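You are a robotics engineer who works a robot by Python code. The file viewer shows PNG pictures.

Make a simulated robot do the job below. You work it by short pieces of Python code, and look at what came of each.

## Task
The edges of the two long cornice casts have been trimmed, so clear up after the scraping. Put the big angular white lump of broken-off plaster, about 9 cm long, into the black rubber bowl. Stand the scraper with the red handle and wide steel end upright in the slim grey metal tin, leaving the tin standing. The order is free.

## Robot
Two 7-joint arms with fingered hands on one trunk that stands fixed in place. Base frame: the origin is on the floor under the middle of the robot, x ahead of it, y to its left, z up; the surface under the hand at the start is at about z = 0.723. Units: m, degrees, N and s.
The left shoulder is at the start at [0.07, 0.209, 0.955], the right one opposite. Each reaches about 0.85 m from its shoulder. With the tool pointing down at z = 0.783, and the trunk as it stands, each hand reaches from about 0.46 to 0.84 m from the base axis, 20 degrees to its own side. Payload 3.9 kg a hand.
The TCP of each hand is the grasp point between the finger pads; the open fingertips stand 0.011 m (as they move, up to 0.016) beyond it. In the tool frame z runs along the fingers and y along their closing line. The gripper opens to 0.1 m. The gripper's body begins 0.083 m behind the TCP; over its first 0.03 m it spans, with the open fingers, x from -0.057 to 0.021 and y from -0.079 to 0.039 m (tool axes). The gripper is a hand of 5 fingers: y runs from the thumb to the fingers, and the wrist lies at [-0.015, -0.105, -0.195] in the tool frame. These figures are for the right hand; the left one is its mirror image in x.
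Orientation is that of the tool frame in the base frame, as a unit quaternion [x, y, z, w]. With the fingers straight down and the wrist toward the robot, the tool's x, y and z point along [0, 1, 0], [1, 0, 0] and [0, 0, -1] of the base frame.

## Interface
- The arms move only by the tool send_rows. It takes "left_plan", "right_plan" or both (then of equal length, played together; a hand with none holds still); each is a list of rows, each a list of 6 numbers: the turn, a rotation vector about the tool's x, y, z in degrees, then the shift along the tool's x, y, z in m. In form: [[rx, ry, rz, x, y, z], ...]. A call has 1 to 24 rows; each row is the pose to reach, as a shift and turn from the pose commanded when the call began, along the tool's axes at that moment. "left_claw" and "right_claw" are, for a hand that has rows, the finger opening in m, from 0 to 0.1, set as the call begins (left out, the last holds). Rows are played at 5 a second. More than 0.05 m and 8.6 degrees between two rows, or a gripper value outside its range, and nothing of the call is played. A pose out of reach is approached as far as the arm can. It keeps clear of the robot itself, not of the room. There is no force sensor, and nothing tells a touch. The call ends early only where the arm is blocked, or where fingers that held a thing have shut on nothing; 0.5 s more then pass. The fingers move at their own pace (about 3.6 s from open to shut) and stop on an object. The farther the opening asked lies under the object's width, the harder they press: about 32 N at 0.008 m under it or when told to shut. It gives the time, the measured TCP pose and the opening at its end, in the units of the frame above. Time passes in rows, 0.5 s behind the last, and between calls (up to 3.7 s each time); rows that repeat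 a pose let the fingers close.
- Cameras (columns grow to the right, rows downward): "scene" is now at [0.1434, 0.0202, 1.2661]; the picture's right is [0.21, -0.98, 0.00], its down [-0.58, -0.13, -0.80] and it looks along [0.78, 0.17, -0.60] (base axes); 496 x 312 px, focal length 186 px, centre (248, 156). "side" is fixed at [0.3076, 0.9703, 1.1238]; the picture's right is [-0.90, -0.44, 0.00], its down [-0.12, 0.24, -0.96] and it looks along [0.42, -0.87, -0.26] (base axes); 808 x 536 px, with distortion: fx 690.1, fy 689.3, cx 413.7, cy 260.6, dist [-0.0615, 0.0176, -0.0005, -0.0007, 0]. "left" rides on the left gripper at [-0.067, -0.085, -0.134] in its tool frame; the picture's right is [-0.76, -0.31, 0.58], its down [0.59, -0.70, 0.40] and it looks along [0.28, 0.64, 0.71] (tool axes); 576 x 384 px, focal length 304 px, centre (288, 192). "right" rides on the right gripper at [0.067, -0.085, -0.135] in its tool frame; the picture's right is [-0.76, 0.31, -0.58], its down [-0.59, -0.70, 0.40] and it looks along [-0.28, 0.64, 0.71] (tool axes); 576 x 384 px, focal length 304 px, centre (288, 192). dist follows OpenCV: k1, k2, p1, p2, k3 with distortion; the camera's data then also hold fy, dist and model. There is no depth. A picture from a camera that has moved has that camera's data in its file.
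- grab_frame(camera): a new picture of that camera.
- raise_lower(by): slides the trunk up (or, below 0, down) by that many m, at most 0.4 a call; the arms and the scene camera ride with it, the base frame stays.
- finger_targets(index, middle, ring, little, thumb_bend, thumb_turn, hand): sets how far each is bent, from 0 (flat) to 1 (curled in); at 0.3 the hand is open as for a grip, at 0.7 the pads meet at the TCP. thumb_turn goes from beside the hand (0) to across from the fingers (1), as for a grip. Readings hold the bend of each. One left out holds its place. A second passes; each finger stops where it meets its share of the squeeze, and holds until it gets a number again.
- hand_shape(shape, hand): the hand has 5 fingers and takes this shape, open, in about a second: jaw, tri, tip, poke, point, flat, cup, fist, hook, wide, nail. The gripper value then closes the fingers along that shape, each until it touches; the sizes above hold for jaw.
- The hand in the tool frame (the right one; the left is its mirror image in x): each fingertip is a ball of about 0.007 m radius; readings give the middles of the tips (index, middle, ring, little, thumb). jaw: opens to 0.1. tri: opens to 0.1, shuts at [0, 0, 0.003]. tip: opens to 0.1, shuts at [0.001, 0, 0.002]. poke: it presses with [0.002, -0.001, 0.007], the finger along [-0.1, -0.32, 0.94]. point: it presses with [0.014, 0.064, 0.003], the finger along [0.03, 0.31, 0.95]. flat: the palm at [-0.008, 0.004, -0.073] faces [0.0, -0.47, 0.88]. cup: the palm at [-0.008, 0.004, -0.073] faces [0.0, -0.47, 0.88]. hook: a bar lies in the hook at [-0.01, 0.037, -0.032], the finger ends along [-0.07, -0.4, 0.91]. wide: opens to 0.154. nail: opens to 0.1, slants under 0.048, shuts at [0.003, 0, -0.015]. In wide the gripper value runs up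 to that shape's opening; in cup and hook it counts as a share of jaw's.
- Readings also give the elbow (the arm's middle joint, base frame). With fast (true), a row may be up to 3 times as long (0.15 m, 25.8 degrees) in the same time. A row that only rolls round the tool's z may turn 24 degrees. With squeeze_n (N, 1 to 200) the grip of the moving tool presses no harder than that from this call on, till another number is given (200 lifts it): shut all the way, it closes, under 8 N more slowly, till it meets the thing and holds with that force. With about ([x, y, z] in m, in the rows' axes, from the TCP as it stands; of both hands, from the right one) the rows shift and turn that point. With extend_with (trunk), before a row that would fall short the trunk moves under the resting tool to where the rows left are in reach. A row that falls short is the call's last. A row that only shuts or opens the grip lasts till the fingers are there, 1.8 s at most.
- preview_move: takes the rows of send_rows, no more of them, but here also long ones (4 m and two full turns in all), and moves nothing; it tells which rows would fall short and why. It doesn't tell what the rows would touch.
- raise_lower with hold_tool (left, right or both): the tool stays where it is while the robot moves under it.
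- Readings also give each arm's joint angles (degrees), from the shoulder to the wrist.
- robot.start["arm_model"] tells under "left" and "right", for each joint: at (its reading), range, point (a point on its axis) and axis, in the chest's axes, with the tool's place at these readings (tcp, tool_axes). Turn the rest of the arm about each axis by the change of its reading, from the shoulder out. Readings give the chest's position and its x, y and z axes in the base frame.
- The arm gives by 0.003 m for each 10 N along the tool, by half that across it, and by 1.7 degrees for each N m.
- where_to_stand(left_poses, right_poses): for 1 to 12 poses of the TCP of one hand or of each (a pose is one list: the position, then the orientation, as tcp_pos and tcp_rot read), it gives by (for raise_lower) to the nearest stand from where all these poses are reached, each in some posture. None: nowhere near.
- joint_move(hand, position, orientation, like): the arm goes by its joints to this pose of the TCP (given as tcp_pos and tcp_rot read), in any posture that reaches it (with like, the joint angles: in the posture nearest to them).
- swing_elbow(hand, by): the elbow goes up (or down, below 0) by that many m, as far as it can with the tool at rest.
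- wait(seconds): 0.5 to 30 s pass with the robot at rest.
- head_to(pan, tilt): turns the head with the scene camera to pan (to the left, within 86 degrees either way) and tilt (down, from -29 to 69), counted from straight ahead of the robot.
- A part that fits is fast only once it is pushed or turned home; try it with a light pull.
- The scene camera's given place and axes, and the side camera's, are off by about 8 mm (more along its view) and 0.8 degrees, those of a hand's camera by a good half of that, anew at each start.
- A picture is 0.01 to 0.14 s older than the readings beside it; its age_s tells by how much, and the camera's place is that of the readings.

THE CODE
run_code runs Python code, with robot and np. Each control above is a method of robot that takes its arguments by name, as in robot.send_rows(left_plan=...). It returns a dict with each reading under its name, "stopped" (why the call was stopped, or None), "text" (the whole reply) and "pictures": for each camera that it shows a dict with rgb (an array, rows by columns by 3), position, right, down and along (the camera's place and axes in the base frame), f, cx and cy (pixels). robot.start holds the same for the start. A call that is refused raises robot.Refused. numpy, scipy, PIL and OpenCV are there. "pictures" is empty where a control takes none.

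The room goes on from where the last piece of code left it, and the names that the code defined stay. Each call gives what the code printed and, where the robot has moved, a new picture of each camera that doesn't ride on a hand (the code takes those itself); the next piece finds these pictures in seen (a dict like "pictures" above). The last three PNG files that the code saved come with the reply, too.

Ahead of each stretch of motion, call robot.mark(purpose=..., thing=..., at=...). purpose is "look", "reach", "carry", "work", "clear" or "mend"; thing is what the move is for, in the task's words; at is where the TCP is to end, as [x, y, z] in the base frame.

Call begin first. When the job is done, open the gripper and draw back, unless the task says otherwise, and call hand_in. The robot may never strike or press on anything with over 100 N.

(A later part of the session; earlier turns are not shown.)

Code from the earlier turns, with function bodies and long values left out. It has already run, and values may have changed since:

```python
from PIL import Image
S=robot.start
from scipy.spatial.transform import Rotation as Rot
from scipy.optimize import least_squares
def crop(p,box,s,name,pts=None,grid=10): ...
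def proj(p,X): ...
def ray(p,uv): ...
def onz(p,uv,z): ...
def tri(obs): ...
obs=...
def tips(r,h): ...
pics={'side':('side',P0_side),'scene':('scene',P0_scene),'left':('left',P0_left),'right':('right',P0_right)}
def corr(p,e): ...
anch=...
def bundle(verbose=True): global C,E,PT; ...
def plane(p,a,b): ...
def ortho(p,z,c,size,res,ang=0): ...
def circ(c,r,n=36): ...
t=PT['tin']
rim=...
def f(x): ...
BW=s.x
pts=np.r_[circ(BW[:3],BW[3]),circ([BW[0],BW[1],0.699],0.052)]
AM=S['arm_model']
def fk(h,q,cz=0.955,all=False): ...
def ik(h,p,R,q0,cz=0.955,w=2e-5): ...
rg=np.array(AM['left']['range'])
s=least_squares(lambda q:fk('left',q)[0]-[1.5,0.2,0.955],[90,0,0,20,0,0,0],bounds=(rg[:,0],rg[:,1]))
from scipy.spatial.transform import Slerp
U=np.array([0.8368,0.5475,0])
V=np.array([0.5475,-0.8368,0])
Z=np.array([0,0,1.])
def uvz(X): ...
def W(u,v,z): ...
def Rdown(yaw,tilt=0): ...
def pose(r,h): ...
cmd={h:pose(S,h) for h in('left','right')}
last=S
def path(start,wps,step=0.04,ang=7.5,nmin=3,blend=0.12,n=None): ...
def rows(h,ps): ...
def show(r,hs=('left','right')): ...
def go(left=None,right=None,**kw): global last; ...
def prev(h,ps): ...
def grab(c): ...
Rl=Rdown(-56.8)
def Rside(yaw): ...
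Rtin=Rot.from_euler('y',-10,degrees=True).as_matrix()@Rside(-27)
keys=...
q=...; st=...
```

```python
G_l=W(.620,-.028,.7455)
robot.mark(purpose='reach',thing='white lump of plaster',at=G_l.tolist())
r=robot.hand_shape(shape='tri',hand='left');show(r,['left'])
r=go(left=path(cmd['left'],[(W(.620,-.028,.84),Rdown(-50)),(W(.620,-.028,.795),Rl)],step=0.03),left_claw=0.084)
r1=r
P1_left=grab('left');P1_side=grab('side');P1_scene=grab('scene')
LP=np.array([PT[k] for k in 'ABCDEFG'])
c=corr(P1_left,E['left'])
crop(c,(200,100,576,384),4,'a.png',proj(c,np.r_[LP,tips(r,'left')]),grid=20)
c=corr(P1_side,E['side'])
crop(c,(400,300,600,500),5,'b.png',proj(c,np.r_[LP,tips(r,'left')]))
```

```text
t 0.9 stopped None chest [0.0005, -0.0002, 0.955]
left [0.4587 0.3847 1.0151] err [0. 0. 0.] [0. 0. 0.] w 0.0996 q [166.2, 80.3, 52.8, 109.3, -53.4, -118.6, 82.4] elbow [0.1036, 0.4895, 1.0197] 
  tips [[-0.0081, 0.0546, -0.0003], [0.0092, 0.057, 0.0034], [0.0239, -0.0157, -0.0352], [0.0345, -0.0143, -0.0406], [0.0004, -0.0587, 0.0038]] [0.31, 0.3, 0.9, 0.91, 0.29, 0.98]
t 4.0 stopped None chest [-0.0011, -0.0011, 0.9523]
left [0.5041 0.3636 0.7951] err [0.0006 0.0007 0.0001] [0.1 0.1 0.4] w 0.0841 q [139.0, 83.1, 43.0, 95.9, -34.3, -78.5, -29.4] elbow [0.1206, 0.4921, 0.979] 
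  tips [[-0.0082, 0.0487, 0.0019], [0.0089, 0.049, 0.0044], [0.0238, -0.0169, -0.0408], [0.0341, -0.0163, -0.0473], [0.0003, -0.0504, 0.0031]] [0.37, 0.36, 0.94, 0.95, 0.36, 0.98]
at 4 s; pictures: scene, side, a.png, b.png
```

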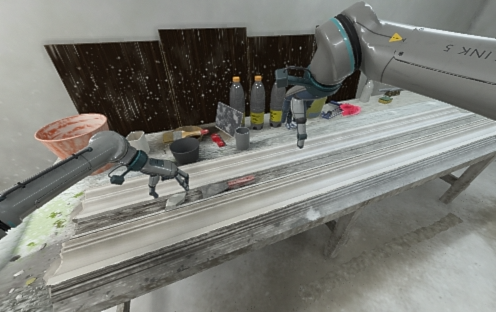

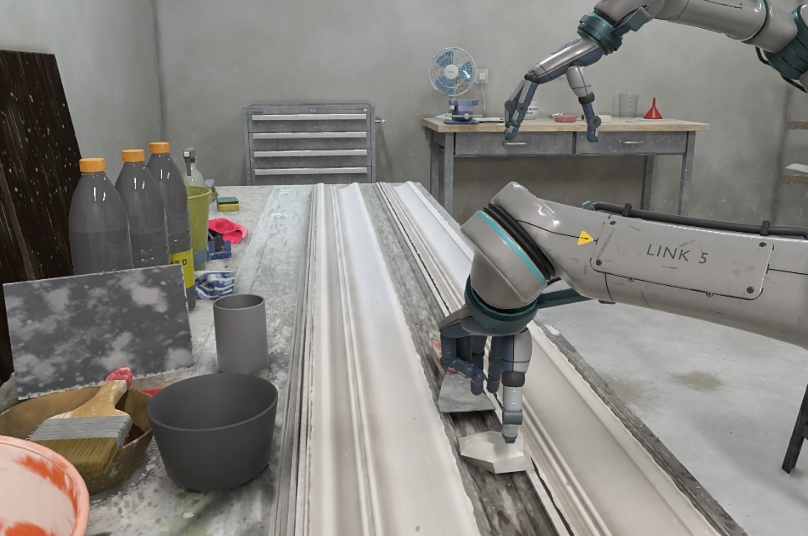

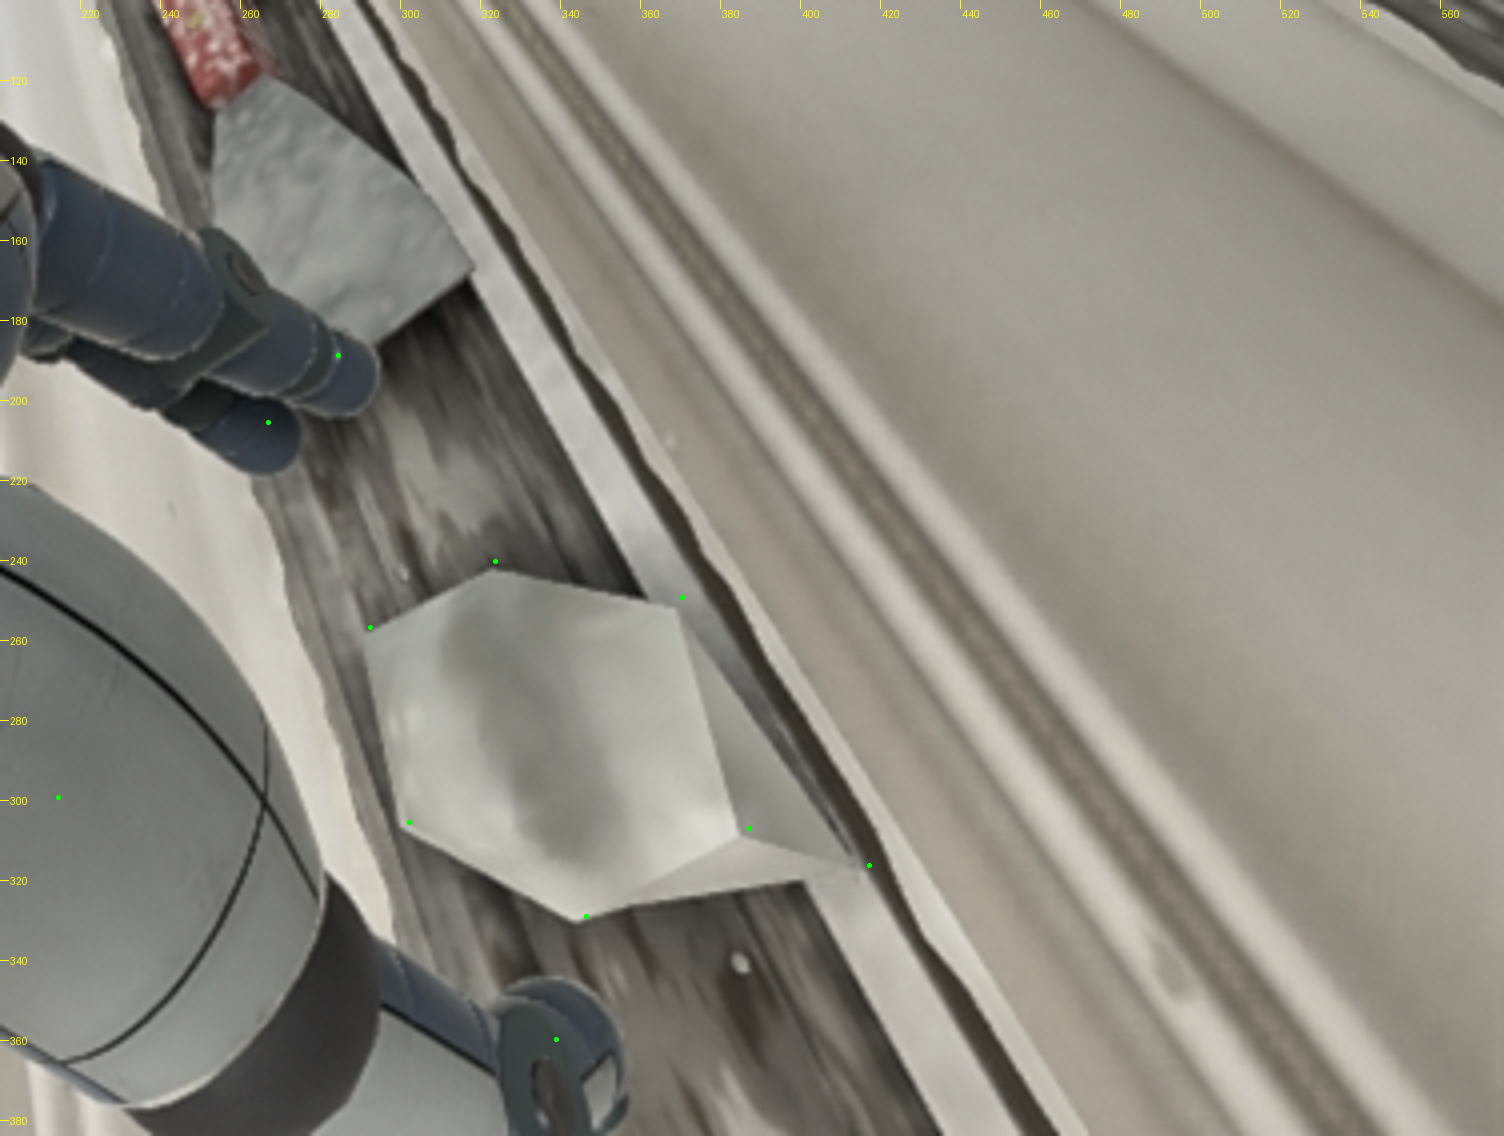

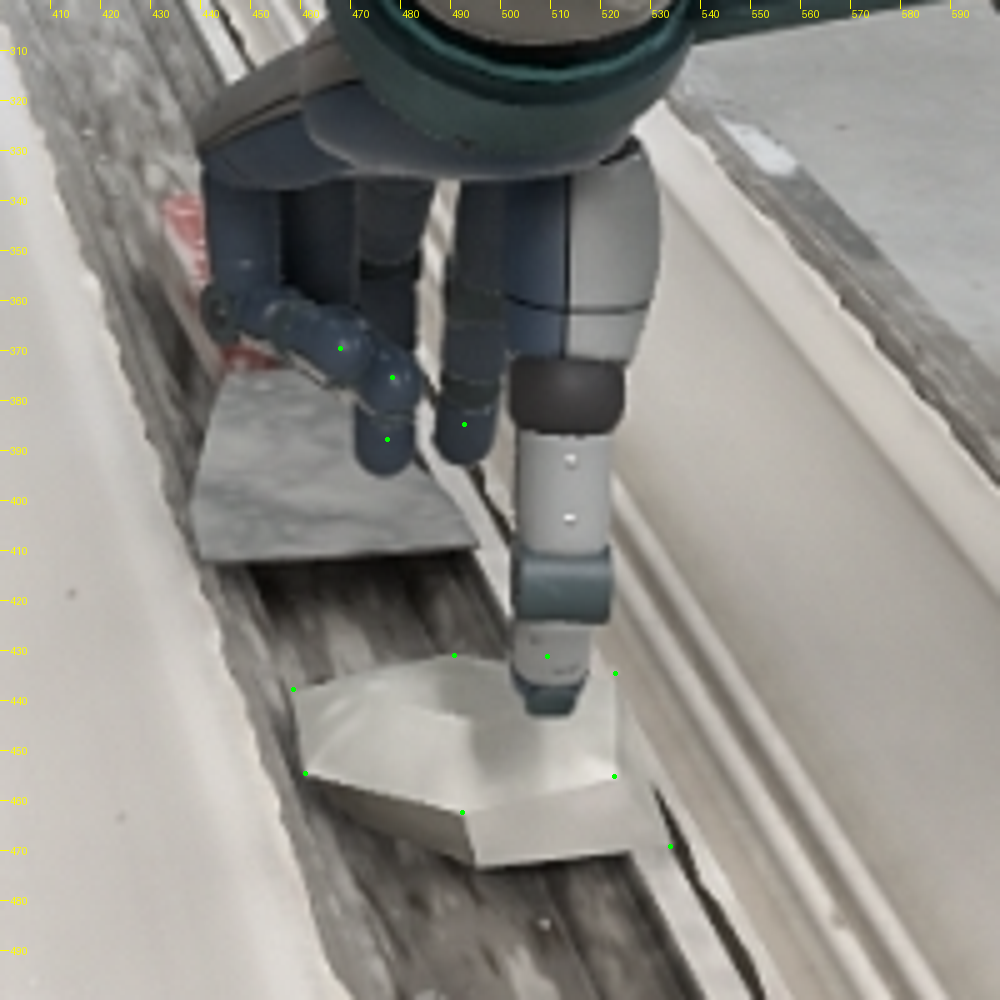

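```python
pics['l1']=('left',P1_left)
f4=lambda x,y:(200+x/4,100+y/4)
for k,xy in dict(A=(364,634),B=(402,826),C=(577,922),D=(739,835),E=(677,608),F=(494,568),G=(864,872),bl_near=(475,268)).items(): obs[k]['l1']=f4(*xy)
obs['floor1']={'side':(508.9,484.7),'left':(418.2,304),'l1':f4(740,963)}
obs['floor2']={'left':(390+284/5,100+733/5),'l1':f4(402,573)}
obs['speck2']={'side':(400+838/5,300+920/5),'left':(390+483/5,100+907/5)}
del obs['speck2']
t1=tips(r1,'left')
anch+=[('side',t1[0],(492.9,386.3),1.2),('side',t1[1],(476.8,388.7),1.2),('side',t1[2],(478,375.6),1.2),('l1',t1[0],f4(340,377),1.5),('l1',t1[1],f4(262,437),1.5)]
bundle()
for k in list('ABCDEFG')+['floor1','floor2','riv1','riv2','bl_near','bl_far']: print(k,uvz(PT[k]))
print("C'",[ (z,uvz(onz(C['side'],(495.4,474),z))) for z in (0.728,0.732,0.736)])
Image.fromarray(P1_left['rgb']).resize((1152,768),Image.LANCZOS).save('l.png')
```

```text
side [0.0051 0.0064 0.0007] [0.1045 0.0978 0.2216]
scene [-0.0025  0.0026 -0.0018] [-0.1744 -0.0635  0.2827]
left [-0.0039 -0.0051  0.0058] [ 0.1307 -0.4194 -0.0765]
right [-0.0039 -0.0054  0.0049] [ 0.3172 -0.2065 -0.0325]
riv1 [0.6351 0.1816 0.7499] [1.2 0.9 1.3] [[-0.1, 0.1], [0.2, -0.0], [-0.1, -0.2]]
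riv2 [0.6626 0.1394 0.7497] [1.4 1.2 1.5] [[-0.4, -0.2], [-0.3, 0.3]]
bl_far [0.5908 0.3073 0.7408] [1.  0.8 1.2] [[0.4, 0.1], [-0.2, -0.1], [0.2, 0.1], [-0.5, -0.2]]
bl_near [0.5365 0.2721 0.7405] [0.8 0.8 1.1] [[-0.2, -0.4], [-0.2, -0.2], [0.3, 0.8], [0.3, 0.1]]
A [0.5514 0.3492 0.7389] [0.8 0.6 1.1] [[-0.4, -0.0], [-0.1, 0.6], [0.2, -0.8], [0.1, -0.2]]
B [0.5348 0.3831 0.7411] [0.7 0.6 1.1] [[-0.2, -0.2], [0.1, 0.0], [0.1, 0.1]]
C [0.4972 0.3931 0.7472] [0.6 0.6 1.1] [[-0.2, -0.1], [-0.0, -0.1], [0.2, 0.0]]
D [0.4709 0.3785 0.7541] [0.6 0.6 1.1] [[-0.6, -0.2], [0.1, 0.3], [-0.1, -0.0], [0.1, -0.0]]
E [0.48   0.3482 0.7588] [0.6 0.6 1.1] [[0.1, 0.4], [-0.4, 0.3], [-0.2, -0.3]]
F [0.5179 0.3394 0.7497] [0.8 0.6 1.2] [[1.2, 0.6], [-0.2, -0.4], [-0.4, -0.1]]
G [0.4579 0.3804 0.7425] [0.6 0.6 1.2] [[0.3, 0.1], [0.1, 0.2], [-0.3, 0.1]]
pTR [1.0373 0.242  0.8499] [2.9 1.8 1.9] [[-0.1, -0.2], [-0.3, 0.1], [0.4, 0.2]]
pTL [1.1801 0.4278 0.851 ] [5.5 3.3 2.6] [[0.0, 0.0], [-0.0, -0.1]]
pBL [1.1429 0.4565 0.7016] [3.5 2.2 2.5] [[0.0, 0.1], [0.1, -0.0], [0.1, -0.2], [-0.2, -0.2]]
pBR [1.0033 0.2698 0.7018] [3.2 2.1 2.4] [[0.2, 0.3], [-0.3, -0.4]]
redc [0.9399 0.3116 0.701 ] [4.4 1.9 3.9] [[-0.0, -0.0], [-0.0, 0.0]]
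cap2 [1.1743 0.1881 0.9976] [3.9 2.1 2.1] [[0.0, 0.2], [0.2, -0.2], [0.2, 0.1]]
cap3 [1.2309 0.0778 0.998 ] [4.9 2.5 2.4] [[-0.1, -0.2], [-0.2, 0.2]]
cap1 [1.1338 0.2996 0.9981] [4.7 3.3 2. ] [[0.0, 0.0], [-0.0, -0.0]]
tin [0.9465 0.227  0.7998] [2.4 1.6 1.9] [[0.1, 0.1], [0.2, -0.1], [-0.2, 0.2]]
speck [0.6195 0.3188 0.732 ] [1.1 1.  1.3] [[-0.3, -0.2], [0.2, 0.4]]
floor1 [0.4792 0.3947 0.7281] [0.6 0.6 1.2] [[-0.4, -0.3], [0.1, -0.2], [0.3, 0.1]]
floor2 [0.5348 0.3411 0.7525] [1.2 0.7 1.8] [[-0.1, -0.0], [0.0, -0.0]]
[[1.3, 0.9], [-0.6, -0.8], [1.5, 0.2], [-1.0, -0.7], [-0.5, -0.1], [-0.2, 3.3], [0.4, 0.6], [-0.7, 0.3], [-0.2, -0.4], [-0.1, 0.7], [0.5, -0.7], [1.0, -0.1], [0.8, 0.7], [-0.7, -3.8], [1.4, -2.2]]
A [0.6526 0.0097 0.7389]
B [ 0.6572 -0.0278  0.7411]
C [ 0.6312 -0.0567  0.7472]
D [ 0.6013 -0.0589  0.7541]
E [ 0.5923 -0.0286  0.7588]
F [ 0.6192 -0.0005  0.7497]
G [ 0.5915 -0.0676  0.7425]
floor1 [ 0.6171 -0.0679  0.7281]
floor2 [0.6343 0.0074 0.7525]
riv1 [0.6308 0.1957 0.7499]
riv2 [0.6308 0.2462 0.7497]
bl_near [0.5979 0.066  0.7405]
bl_far [0.6626 0.0663 0.7408]
C' [(0.728, array([ 0.6254, -0.0478,  0.728 ])), (0.732, array([ 0.6271, -0.054 ,  0.732 ])), (0.736, array([ 0.6287, -0.0601,  0.736 ]))]
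at 4 s; pictures: l.png
```

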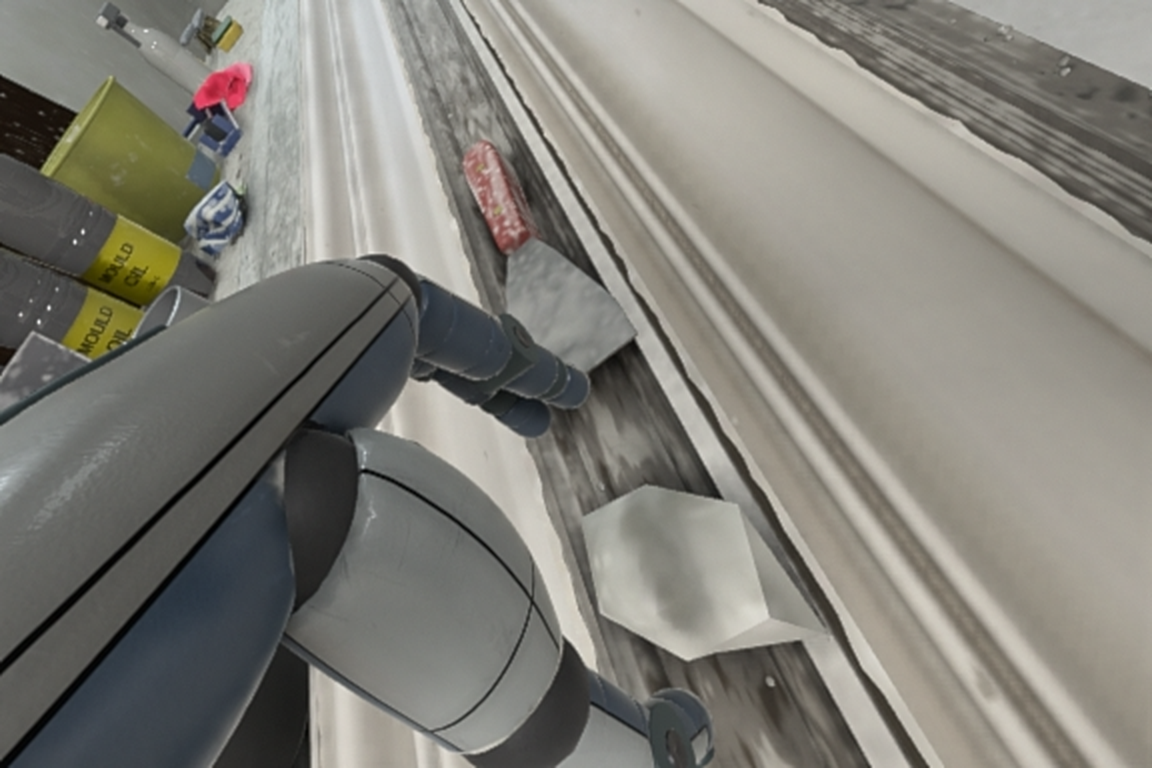

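```python
del obs['floor2']; bundle(False)
G_l=W(.6205,-.028,.743)
robot.mark(purpose='reach',thing='white lump of plaster',at=G_l.tolist())
r=go(left=path(cmd['left'],[(G_l,Rl)],step=0.018))
r=go(left=[cmd['left']],left_claw=0.0,squeeze_n=15)
P2_left=grab('left');P2_side=grab('side')
c=corr(P2_left,E['left'])
crop(c,(200,100,576,384),3,'a.png',proj(c,np.r_[LP,tips(r,'left')]),grid=20)
c=corr(P2_side,E['side'])
crop(c,(400,330,600,530),5,'b.png',proj(c,np.r_[LP,tips(r,'left')]))
print(r['text'])
```

```text
t 5.5 stopped None chest [-0.0011, -0.0011, 0.9523]
left [0.503  0.3636 0.7435] err [-0.0009  0.0004  0.0005] [0.1 0.1 0.4] w 0.0841 q [134.3, 83.1, 40.0, 96.2, -36.5, -70.2, -36.2] elbow [0.1213, 0.494, 0.975] 
  tips [[-0.0082, 0.0487, 0.0019], [0.0089, 0.049, 0.0044], [0.0238, -0.0169, -0.0408], [0.0341, -0.0163, -0.0473], [0.0003, -0.0504, 0.0031]] [0.37, 0.36, 0.94, 0.95, 0.36, 0.98]
t 7.5 stopped None chest [-0.0014, -0.0012, 0.9523]
left [0.5043 0.364  0.742 ] err [ 0.0004  0.0008 -0.001 ] [0.1 0.1 0.4] w 0.0508 q [134.3, 83.2, 40.0, 96.2, -36.4, -70.3, -36.2] elbow [0.125, 0.4904, 0.9733] 
  tips [[-0.0089, 0.0288, 0.0038], [0.0091, 0.0349, 0.0043], [0.0229, -0.0184, -0.0458], [0.0327, -0.0175, -0.0546], [-0.0009, -0.0347, 0.0032]] [0.52, 0.48, 0.97, 1.0, 0.49, 1.0]
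t: 7.5
left_tcp_pos: [0.5043, 0.364, 0.742]
left_tcp_rot: [0.957, 0.289, -0.001, -0.001]
left_gripper_width: 0.0508
left_shape: tri
left_bend: [0.52, 0.48, 0.97, 1.0, 0.49, 1.0]
left_fingertips: [[-0.0089, 0.0288, 0.0038], [0.0091, 0.0349, 0.0043], [0.0229, -0.0184, -0.0458], [0.0327, -0.0175, -0.0546], [-0.0009, -0.0347, 0.0032]]
left_joint angles: [134.3, 83.2, 40.0, 96.2, -36.4, -70.3, -36.2]
left_elbow: [0.125, 0.4904, 0.9733]
right_tcp_pos: [0.5579, 0.0013, 1.0369]
right_tcp_rot: [0.575, 0.818, 0.001, 0.0]
right_gripper_width: 0.1
right_shape: jaw
right_bend: [0.3, 0.3, 0.3, 0.3, 0.3, 0.98]
right_fingertips: [[0.0055, 0.0552, -0.0002], [-0.0106, 0.0574, 0.0045], [-0.0275, 0.0574, 0.0005], [-0.0431, 0.0533, -0.0216], [-0.0002, -0.0573, 0.0027]]
right_joint angles: [145.6, 22.5, 62.6, 83.2, 97.9, 76.3, -167.1]
right_elbow: [0.2354, -0.2944, 1.1704]
left joints allow a turn about the tool's z of: [210.0, -210.0]
trunk travel left (down, up): [-0.597, 0.243]
chest position: [-0.0014, -0.0012, 0.9523]
chest axes: [[1.0, 0.0, 0.0003], [0.0, 1.0, 0.0001], [-0.0003, -0.0001, 1.0]]
head pan, tilt: [12.2, 36.7]
at 8 s; pictures: scene, side, a.png, b.png
```

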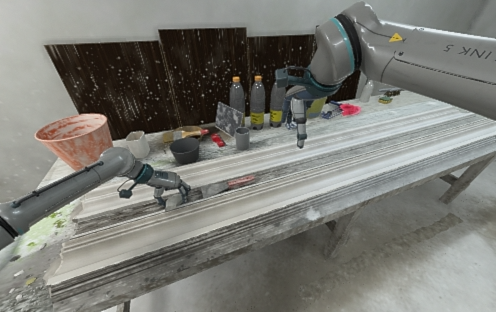

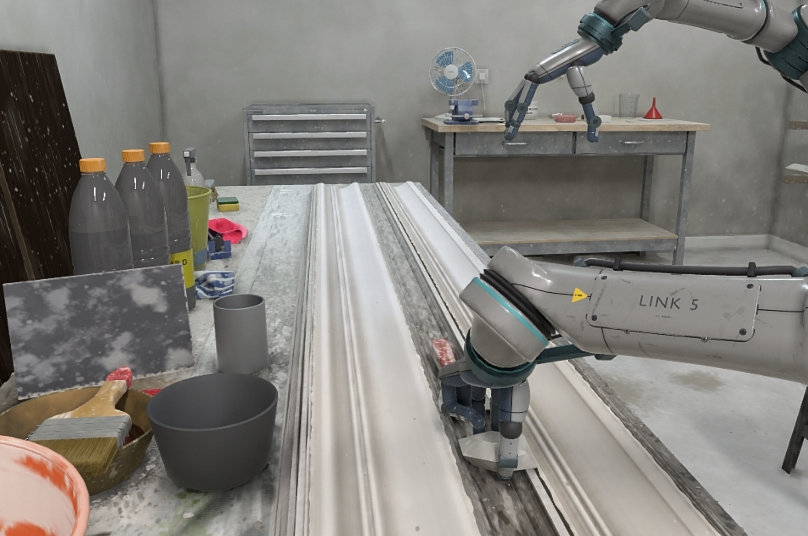

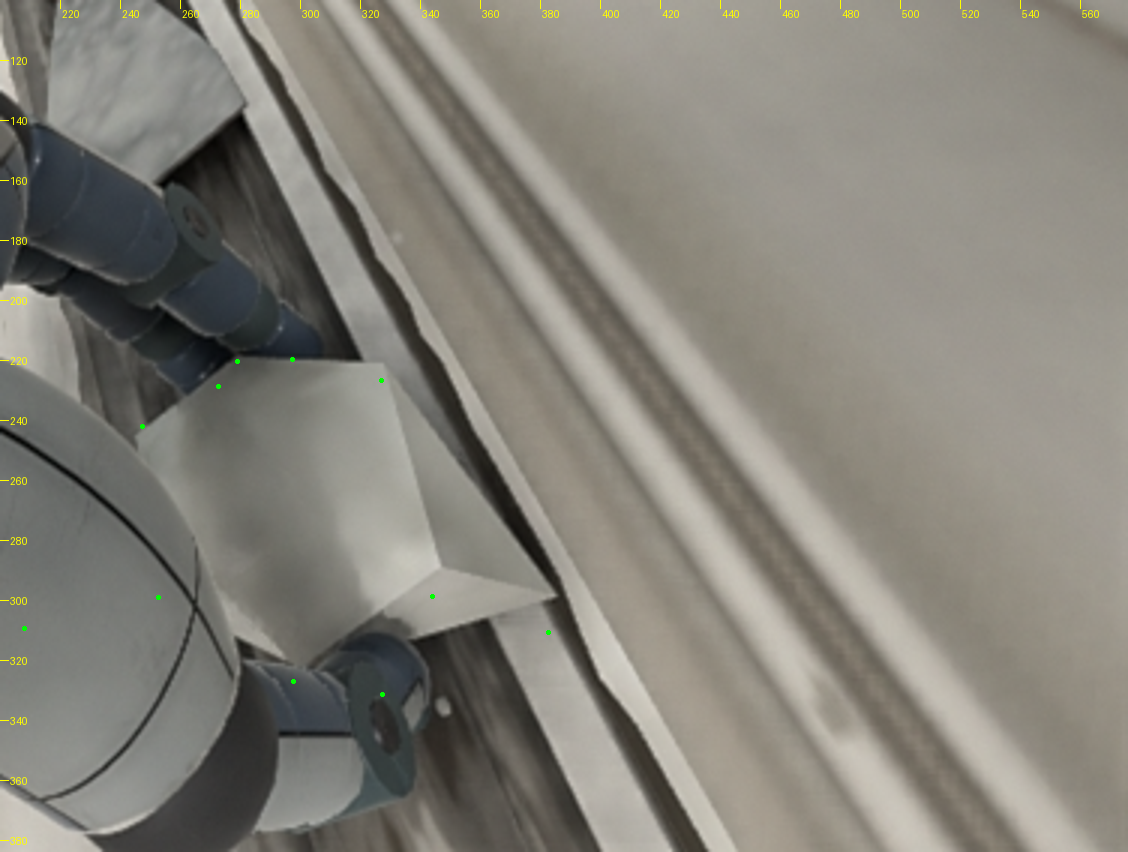

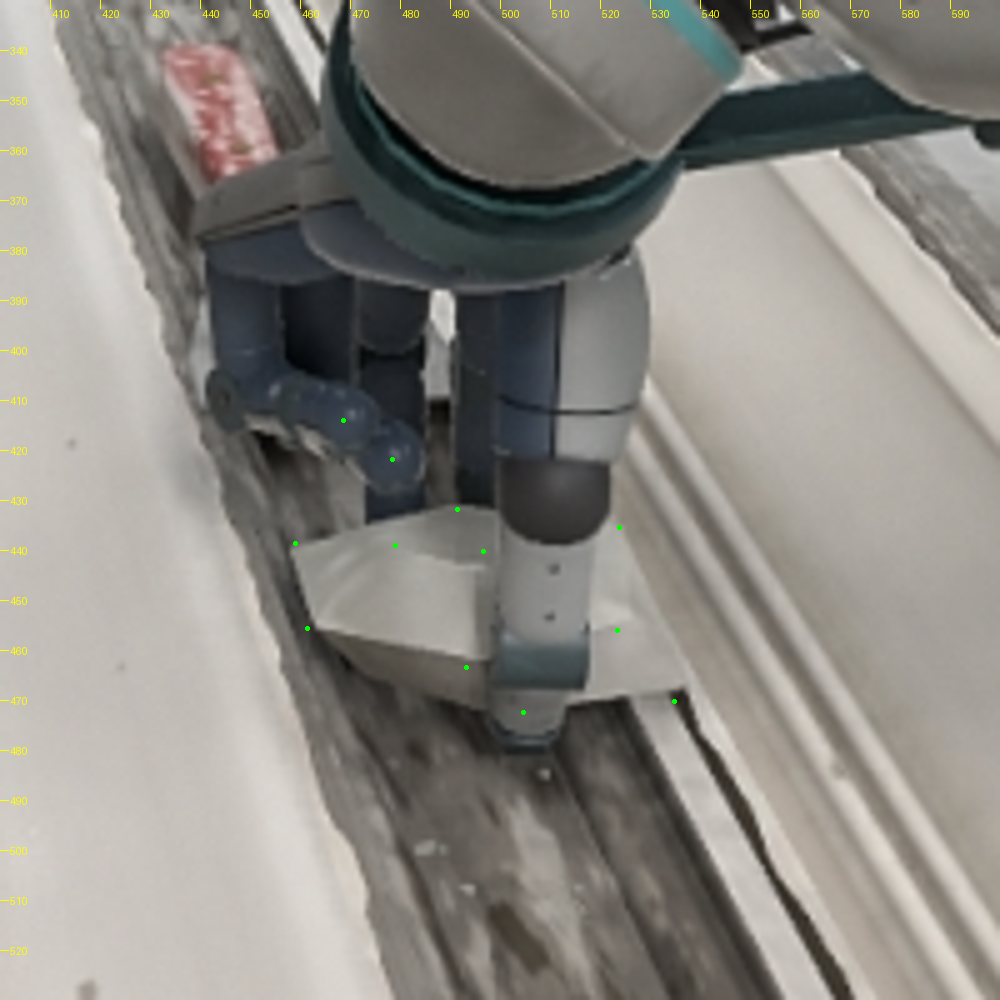

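```python
s=least_squares(lambda x:np.array([np.linalg.norm(onz(C[c],uv,x[2])[:2]-x[:2])-x[3] for c in rim for uv in rim[c]]),BW);BW=s.x;print(BW)
p,R=pose(last,'left')
LT=(LP-p)@R; LT=Rot.from_euler('z',-5,degrees=True).apply(LT)+[0,0.002,0]
LT=np.r_[LT,LT[:6]*[.85,.85,1]+[0,0,0.013]];print(LT)
def seg(pts):
    o=[]
    for a,b in zip(pts[:-1],pts[1:]):
        for t in np.linspace(0,1,6): o.append(np.array(a)*(1-t)+np.array(b)*t)
    return o
HM=np.array(seg([(0,-.041,.003,.009),(0,-.048,-.016,.009),(0,-.044,-.05,.011),(0,-.036,-.09,.016),(.01,-.06,-.13,.035)])+seg([(-.009,.036,.004,.008),(-.008,.05,-.03,.009),(-.008,.03,-.07,.011)])+seg([(.009,.04,.004,.008),(.01,.054,-.033,.009),(.01,.03,-.07,.011)])
 +seg([(.023,-.018,-.044,.007),(.03,.022,-.03,.009),(.03,.028,-.07,.011)])+seg([(.033,-.017,-.05,.007),(.047,.015,-.038,.009),(.048,.022,-.072,.011),(.045,-.02,-.1,.013)])+[np.r_[a,0] for a in LT])
def clear_bowl(p,R):
    X=HM[:,:3]@R.T+p;rr=np.linalg.norm(X[:,:2]-BW[:2],axis=1)
    a=np.array([0.049,0.709]);b=np.array([0.0635,BW[2]]);Q=np.c_[rr,X[:,2]]
    t=np.clip((Q-a)@(b-a)/((b-a)@(b-a)),0,1);N=a+t[:,None]*(b-a)
    d=np.linalg.norm(Q-N,axis=1)*np.where((rr>N[:,0])&(X[:,2]<BW[2]),-1,1)
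    return d-HM[:,3]
from scipy.optimize import minimize
SH=np.array([0.069,0.208,0.952])
def mk(x): return Rdown(x[2]*100,x[3]*100)@Rot.from_euler('y',x[4]*100,degrees=True).as_matrix()
for z in (0.76,0.75,0.74,0.735,0.73):
    cons=lambda x:np.r_[clear_bowl(np.r_[x[:2],z],mk(x))-x[5],0.616-np.linalg.norm(np.r_[x[:2],z]+mk(x)@[.015,-.105,-.195]-SH)]
    s=minimize(lambda x:-x[5]+0.01*((x[2]-.15)**2+x[4]**2),[.79,.466,.2,.16,0,0],constraints={'type':'ineq','fun':cons},method='SLSQP',options={'ftol':1e-9})
    print(z,s.x,(LT@mk(s.x).T)[:,2].min()+z)
```

```text
[0.7853 0.4648 0.7855 0.0677]
[[ 0.0336  0.0378  0.0042]
 [ 0.0353 -0.0005  0.0021]
 [ 0.0069 -0.0272 -0.004 ]
 [-0.0232 -0.027  -0.011 ]
 [-0.0296  0.0045 -0.0161]
 [-0.0001  0.0302 -0.007 ]
 [-0.0334 -0.0347  0.0005]
 [ 0.0285  0.0321  0.0172]
 [ 0.03   -0.0004  0.0151]
 [ 0.0058 -0.0231  0.009 ]
 [-0.0198 -0.023   0.002 ]
 [-0.0252  0.0039 -0.0031]
 [-0.0001  0.0257  0.006 ]]
0.76 [ 0.7927  0.4632  0.2148  0.1497 -0.0023  0.0054] 0.7452280088873005
0.75 [ 0.7932  0.4625  0.2785  0.1442 -0.0611  0.0035] 0.732299685674416
0.74 [ 0.7935  0.4623  0.2959  0.1443 -0.077   0.0016] 0.7215523581186871
0.735 [ 0.7937  0.4622  0.3058  0.1443 -0.086   0.0007] 0.7161306954763664
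0.73 [ 0.7938  0.4621  0.3165  0.1443 -0.0958 -0.0003] 0.7106799228457332
at 8 s; pictures: none, as the robot has not moved
```

```python
Rb=mk([0,0,.27,.15,-.06]);Pb=np.array([0.793,0.4625,0.745])
ps=path(cmd['left'],[(G_l+[0,0,0.075],Rl),(np.array([0.64,0.41,0.865]),Rdown(-15,6)),(np.array([0.775,0.457,0.85]),Rb),(np.array([0.788,0.461,0.81]),Rb)],step=0.025,ang=6,blend=0.08)
print(len(ps))
t=robot.preview_move(left_plan=rows('left',ps+[(Pb,Rb)]))['text'];print(t)
if 'fall short' not in t:
    robot.mark(purpose='carry',thing='white lump of plaster',at=Pb.tolist())
    r=go(left=ps)
    P3_left=grab('left');P3_side=grab('side')
    p,R=pose(r,'left')
    pts=np.r_[circ(BW[:3],BW[3]),LT[:7]@R.T+p]
    c=corr(P3_left,E['left']);crop(c,(130,60,506,384),3,'a.png',proj(c,pts),grid=20)
    c=corr(P3_side,E['side']);crop(c,(120,240,340,500),4,'b.png',proj(c,np.r_[pts,HM[:,:3]@R.T+p]))
```

```text
21
every row is in reach
left fingertips at the last pose, as now bent (base frame): [[0.824, 0.467, 0.749], [0.821, 0.486, 0.749], [0.756, 0.474, 0.782], [0.749, 0.482, 0.79], [0.765, 0.446, 0.733]]
t 8.7 stopped stopped in row 4 (left hand): the held thing left the tool; the commanded pose is now the measured one chest [-0.001, -0.0013, 0.9523]
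left [0.51   0.3629 0.8031] err [-0.278  -0.0981 -0.0069] [ 10.   13.8 -80.6] w 0.0188 q [140.0, 82.0, 42.5, 95.0, -33.7, -78.0, -28.4] elbow [0.1262, 0.4892, 0.9839] 
  tips [[-0.0079, 0.016, 0.0045], [0.0102, 0.0183, 0.0046], [0.0239, -0.0173, -0.0409], [0.0325, -0.0164, -0.0499], [-0.0003, -0.017, 0.0029]] [0.62, 0.61, 0.94, 0.96, 0.63, 1.0]
t: 8.7
left_tcp_pos: [0.51, 0.3629, 0.8031]
left_tcp_rot: [0.954, 0.301, 0.0, 0.004]
left_gripper_width: 0.0188
left_shape: tri
left_bend: [0.62, 0.61, 0.94, 0.96, 0.63, 1.0]
left_fingertips: [[-0.0079, 0.016, 0.0045], [0.0102, 0.0183, 0.0046], [0.0239, -0.0173, -0.0409], [0.0325, -0.0164, -0.0499], [-0.0003, -0.017, 0.0029]]
left_joint angles: [140.0, 82.0, 42.5, 95.0, -33.7, -78.0, -28.4]
left_elbow: [0.1262, 0.4892, 0.9839]
right_tcp_pos: [0.5583, 0.0012, 1.0365]
right_tcp_rot: [0.575, 0.818, 0.001, 0.0]
right_gripper_width: 0.1
right_shape: jaw
right_bend: [0.3, 0.3, 0.3, 0.3, 0.3, 0.98]
right_fingertips: [[0.0055, 0.0552, -0.0002], [-0.0106, 0.0574, 0.0045], [-0.0275, 0.0574, 0.0005], [-0.0431, 0.0533, -0.0216], [-0.0002, -0.0573, 0.0027]]
right_joint angles: [145.6, 22.5, 62.6, 83.2, 97.9, 76.3, -167.1]
right_elbow: [0.2354, -0.2944, 1.1704]
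left joints allow a turn about the tool's z of: [220.0, -210.0]
trunk travel left (down, up): [-0.594, 0.246]
chest position: [-0.001, -0.0013, 0.9523]
chest axes: [[1.0, 0.0, -0.0002], [0.0, 1.0, 0.0002], [0.0002, -0.0002, 1.0]]
head pan, tilt: [12.2, 36.7]
stopped in row 4 (left hand): the held thing left the tool; the commanded pose is now the measured one
at 9 s; pictures: scene, side, a.png, b.png
```

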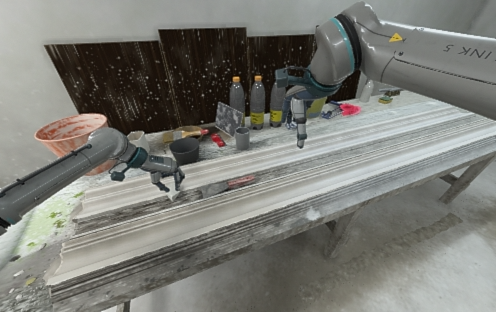

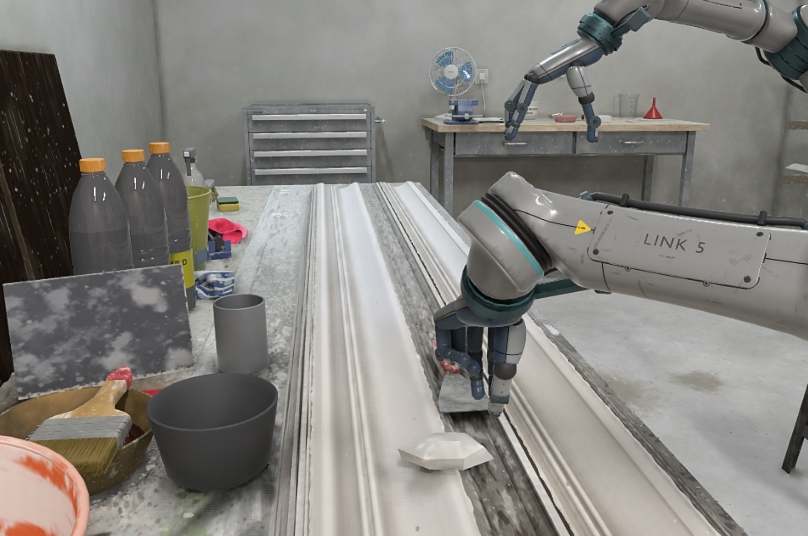

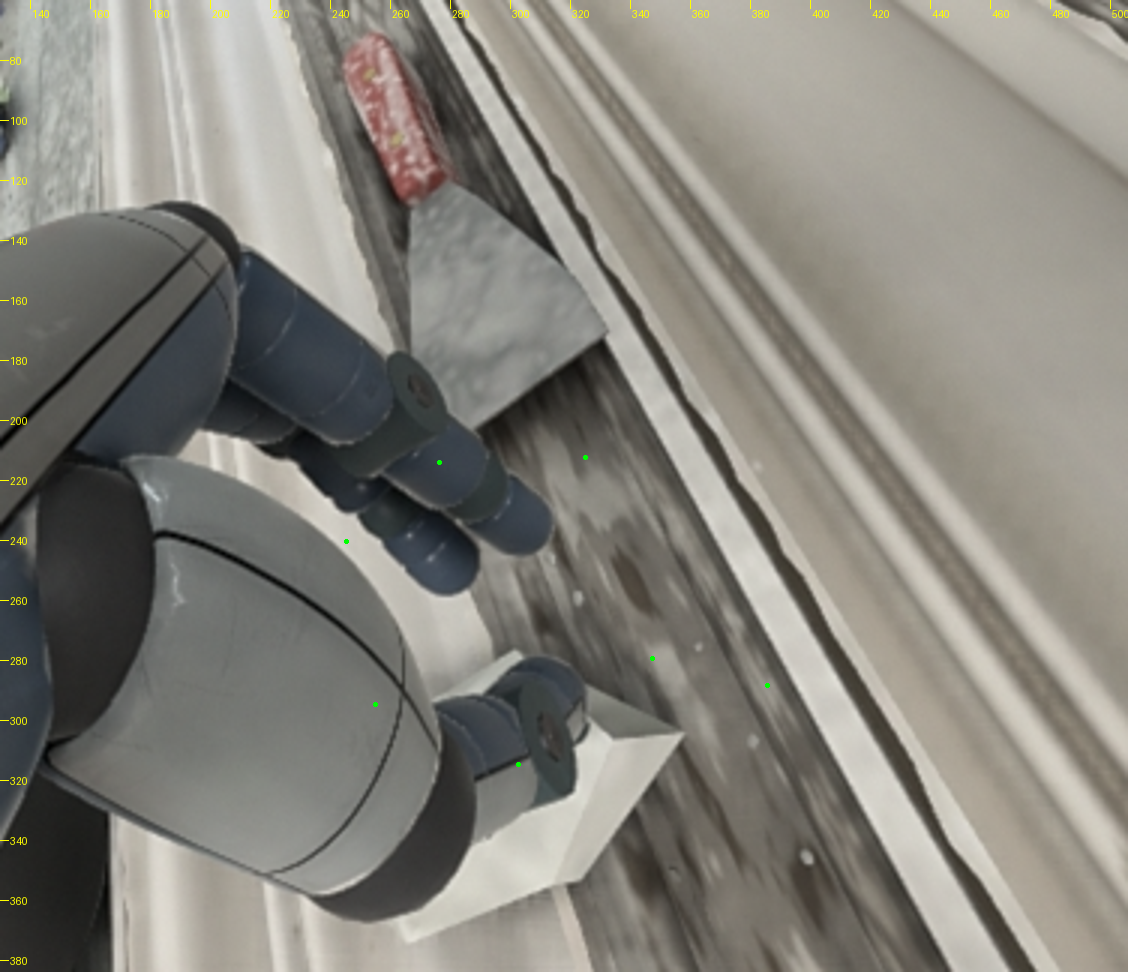

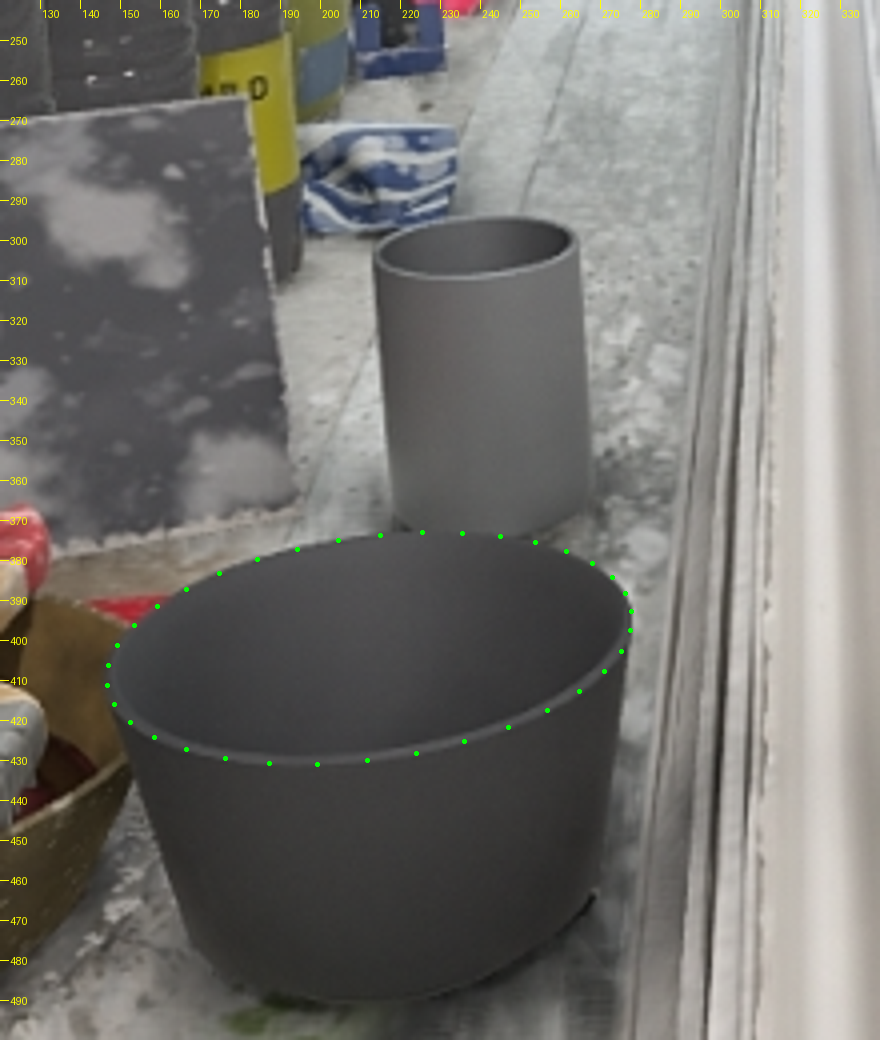

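```python
cmd['left']=pose(last,'left')
rr=robot.grab_frame(camera='left');print(rr['text'])
P4_left=rr['pictures']['left'];P4_side=grab('side');P4_scene=grab('scene');P4_right=grab('right')
def enh(p,lo=90,hi=235):
    q=dict(p);q['rgb']=np.clip((p['rgb'].astype(float)-lo)*255/(hi-lo),0,255).astype(np.uint8);return q
crop(enh(P4_side),(385,410,515,490),10,'a.png')
crop(enh(P4_left,40),(240,250,380,384),7,'b.png')
crop(enh(P4_scene),(150,175,200,215),20,'c.png')
```

```text
taken
at 9 s; pictures: a.png, b.png, c.png
```

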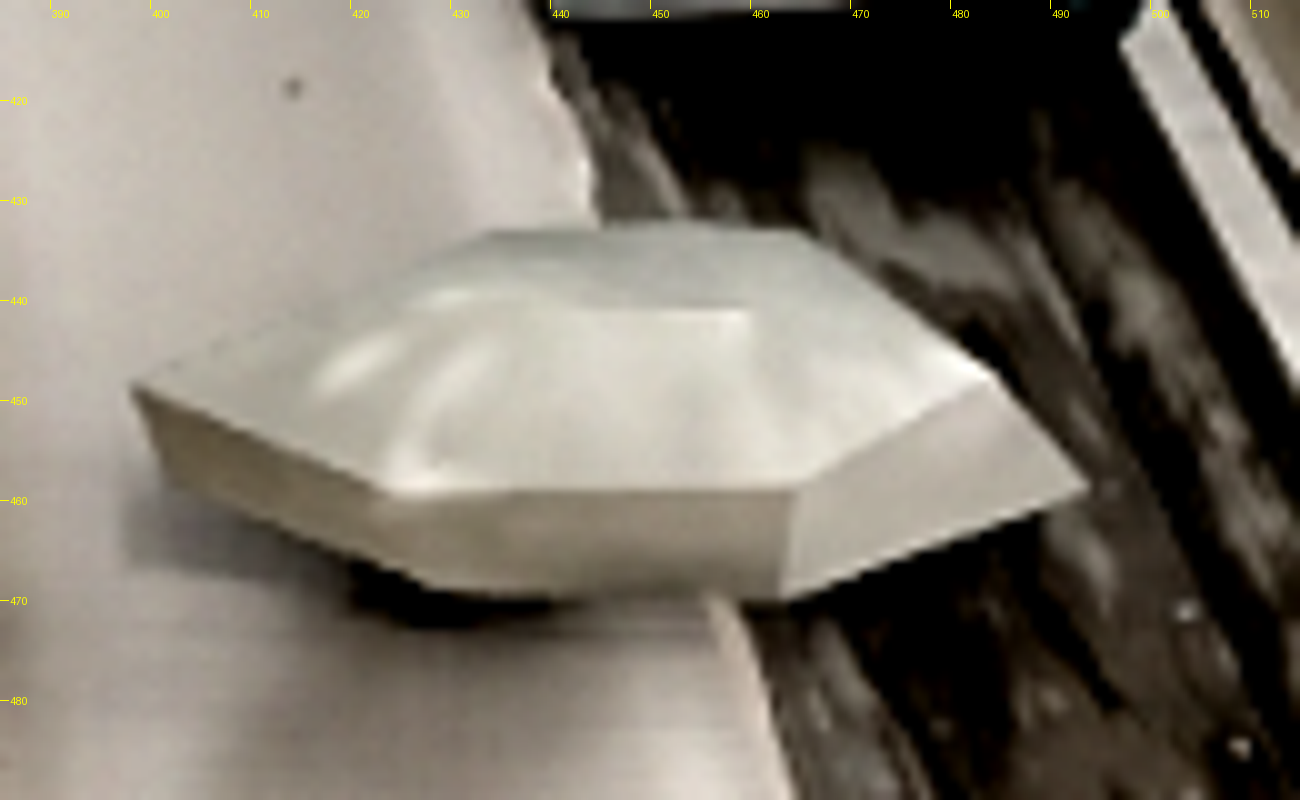

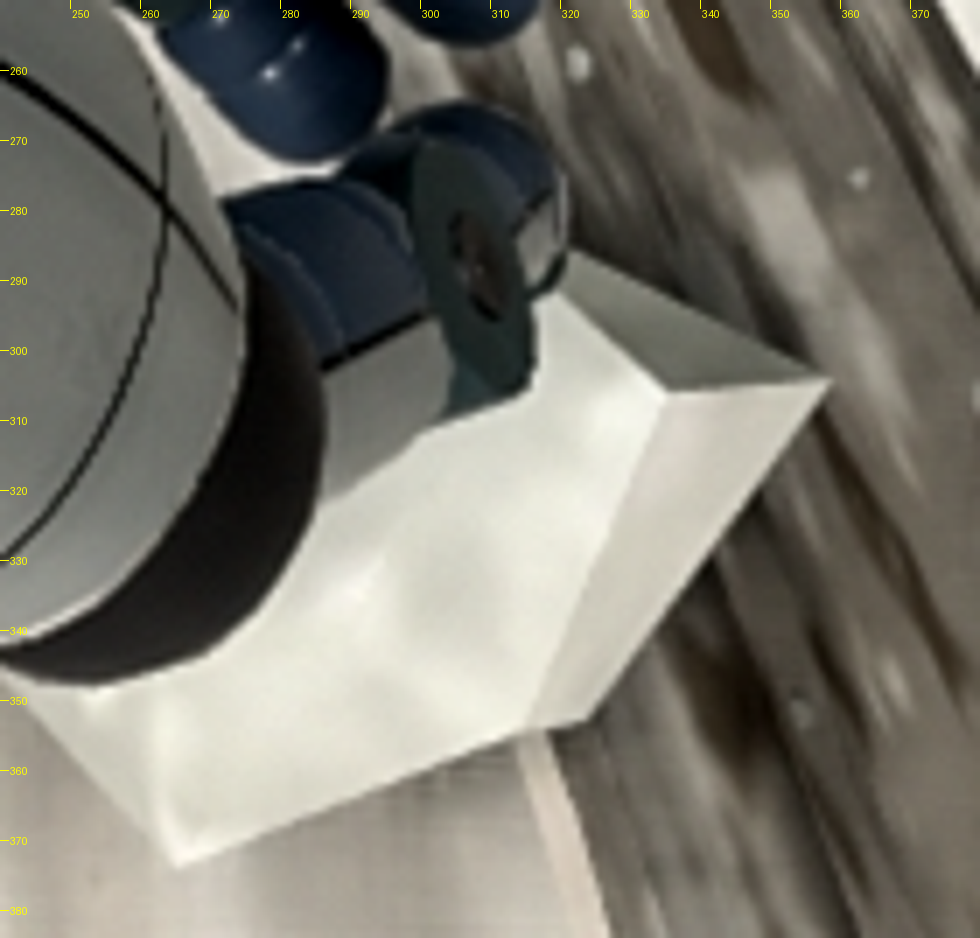

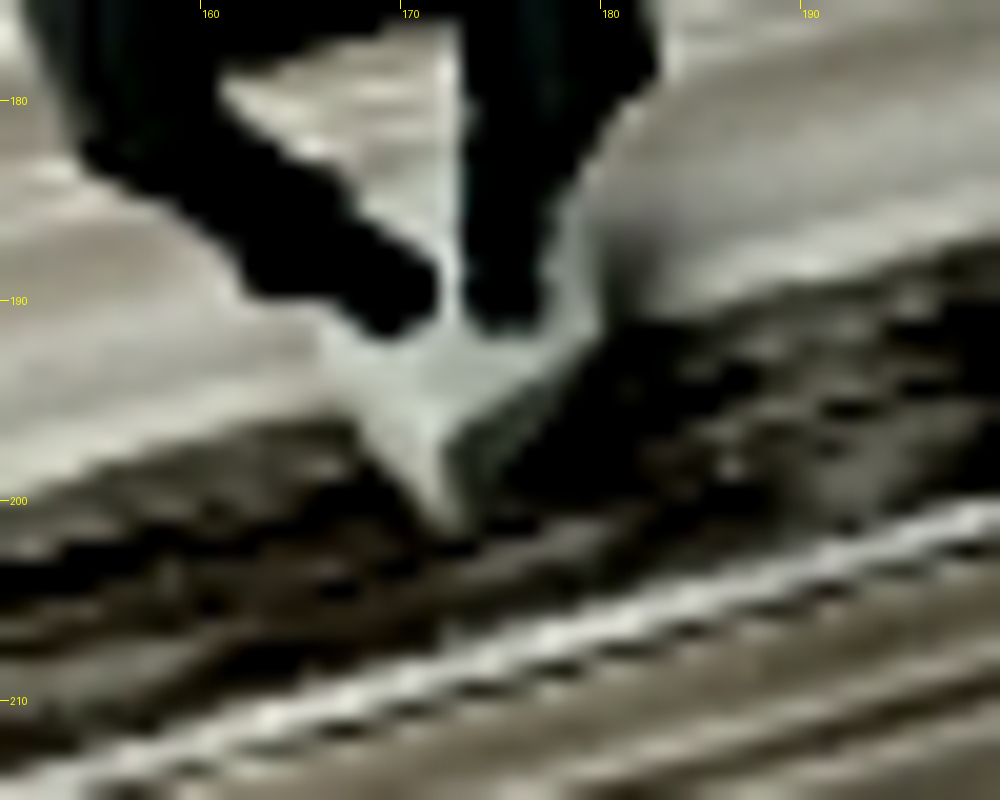

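```python
cs,cl=corr(P4_side,E['side']),corr(P4_left,E['left'])
o4={'A':[(cs,(398,448.5))],'B':[(cs,(423,459)),(cl,(265.5,374))],'C':[(cs,(464.5,458.7)),(cl,(315,354))],'D':[(cs,(484,447.3)),(cl,(335.3,306))],'G':[(cs,(494,458.5)),(cl,(359,304.3))],'E':[(cs,(464.5,433)),(corr(P3_left,E['left']),(301.7,276.7))],'F':[(cs,(433.5,433.2))]}
c0=np.mean([PT[k] for k in 'ABCDEF'],0)
def T(x,X): return Rot.from_rotvec(x[3:]).apply(X-c0)+c0+x[:3]
s=least_squares(lambda x:np.concatenate([proj(c,T(x,PT[k]))[0]-uv for k in o4 for c,uv in o4[k]]),[.03,.03,0,0,0,.9]);xl=s.x
print(xl[:3],np.degrees(xl[3:]),s.fun.round(1))
N={k:T(xl,PT[k]) for k in 'ABCDEFG'}
for k in N: print(k,uvz(N[k]))
def mvcam(c,x):
    q=dict(c);q['position']=T(x,c['position'])
    for a in('right','down','along'): q[a]=Rot.from_rotvec(x[3:]).apply(c[a])
    return q
X,e=tri([(cs,np.array((463,470))),(cl,np.array((324,353))),(mvcam(C['side'],xl),np.array((495.4,474)))]);print("C'",uvz(X),e)
X,e=tri([(cs,np.array((427.5,468.7))),(mvcam(C['side'],xl),np.array((469,462.5)))]);print("B'",uvz(X),e)
for z in(.736,.74,.744): print("F'",uvz(onz(mvcam(C['left'],xl),(457,267),z)),"B'",uvz(onz(cs,(427.5,468.7),z)),"A'",uvz(onz(cs,(402,458),z)))
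crop(enh(P0_left,30),(400,230,470,330),10,'a.png')
crop(enh(P0_side,30),(450,420,545,485),12,'b.png')
```

```text
[0.0397 0.0314 0.0067] [10.848  -8.2942 42.4235] [-0.2 -1.3  0.8 -0.1  0.9 -0.6 -0.6 -0.7  0.4  0.6 -0.3 -0.9  0.5  0.9
  0.1 -0.2  1.4  0.5  0.7 -2.2  1.2 -1.4 -6.2  1.6]
A [ 0.7219 -0.0237  0.7523]
B [ 0.6995 -0.0541  0.7553]
C [ 0.6602 -0.0573  0.755 ]
D [ 0.6361 -0.0381  0.7548]
E [ 0.6494 -0.0092  0.7576]
F [ 0.6892 -0.0076  0.7551]
G [ 0.6252 -0.0398  0.7412]
C' [ 0.661  -0.0557  0.7406] [array([-0.5, -0. ]), array([1.1, 0.2]), array([-0. , -0.5])]
B' [ 0.6954 -0.0497  0.7423] [array([-0.2, -0.9]), array([0. , 0.9])]
F' [ 0.6893 -0.0099  0.736 ] B' [ 0.6939 -0.0414  0.736 ] A' [ 0.7171 -0.018   0.736 ]
F' [ 0.6875 -0.0086  0.74  ] B' [ 0.6949 -0.0477  0.74  ] A' [ 0.7178 -0.0245  0.74  ]
F' [ 0.6857 -0.0073  0.744 ] B' [ 0.6958 -0.0541  0.744 ] A' [ 0.7185 -0.0311  0.744 ]
at 9 s; pictures: a.png, b.png
```

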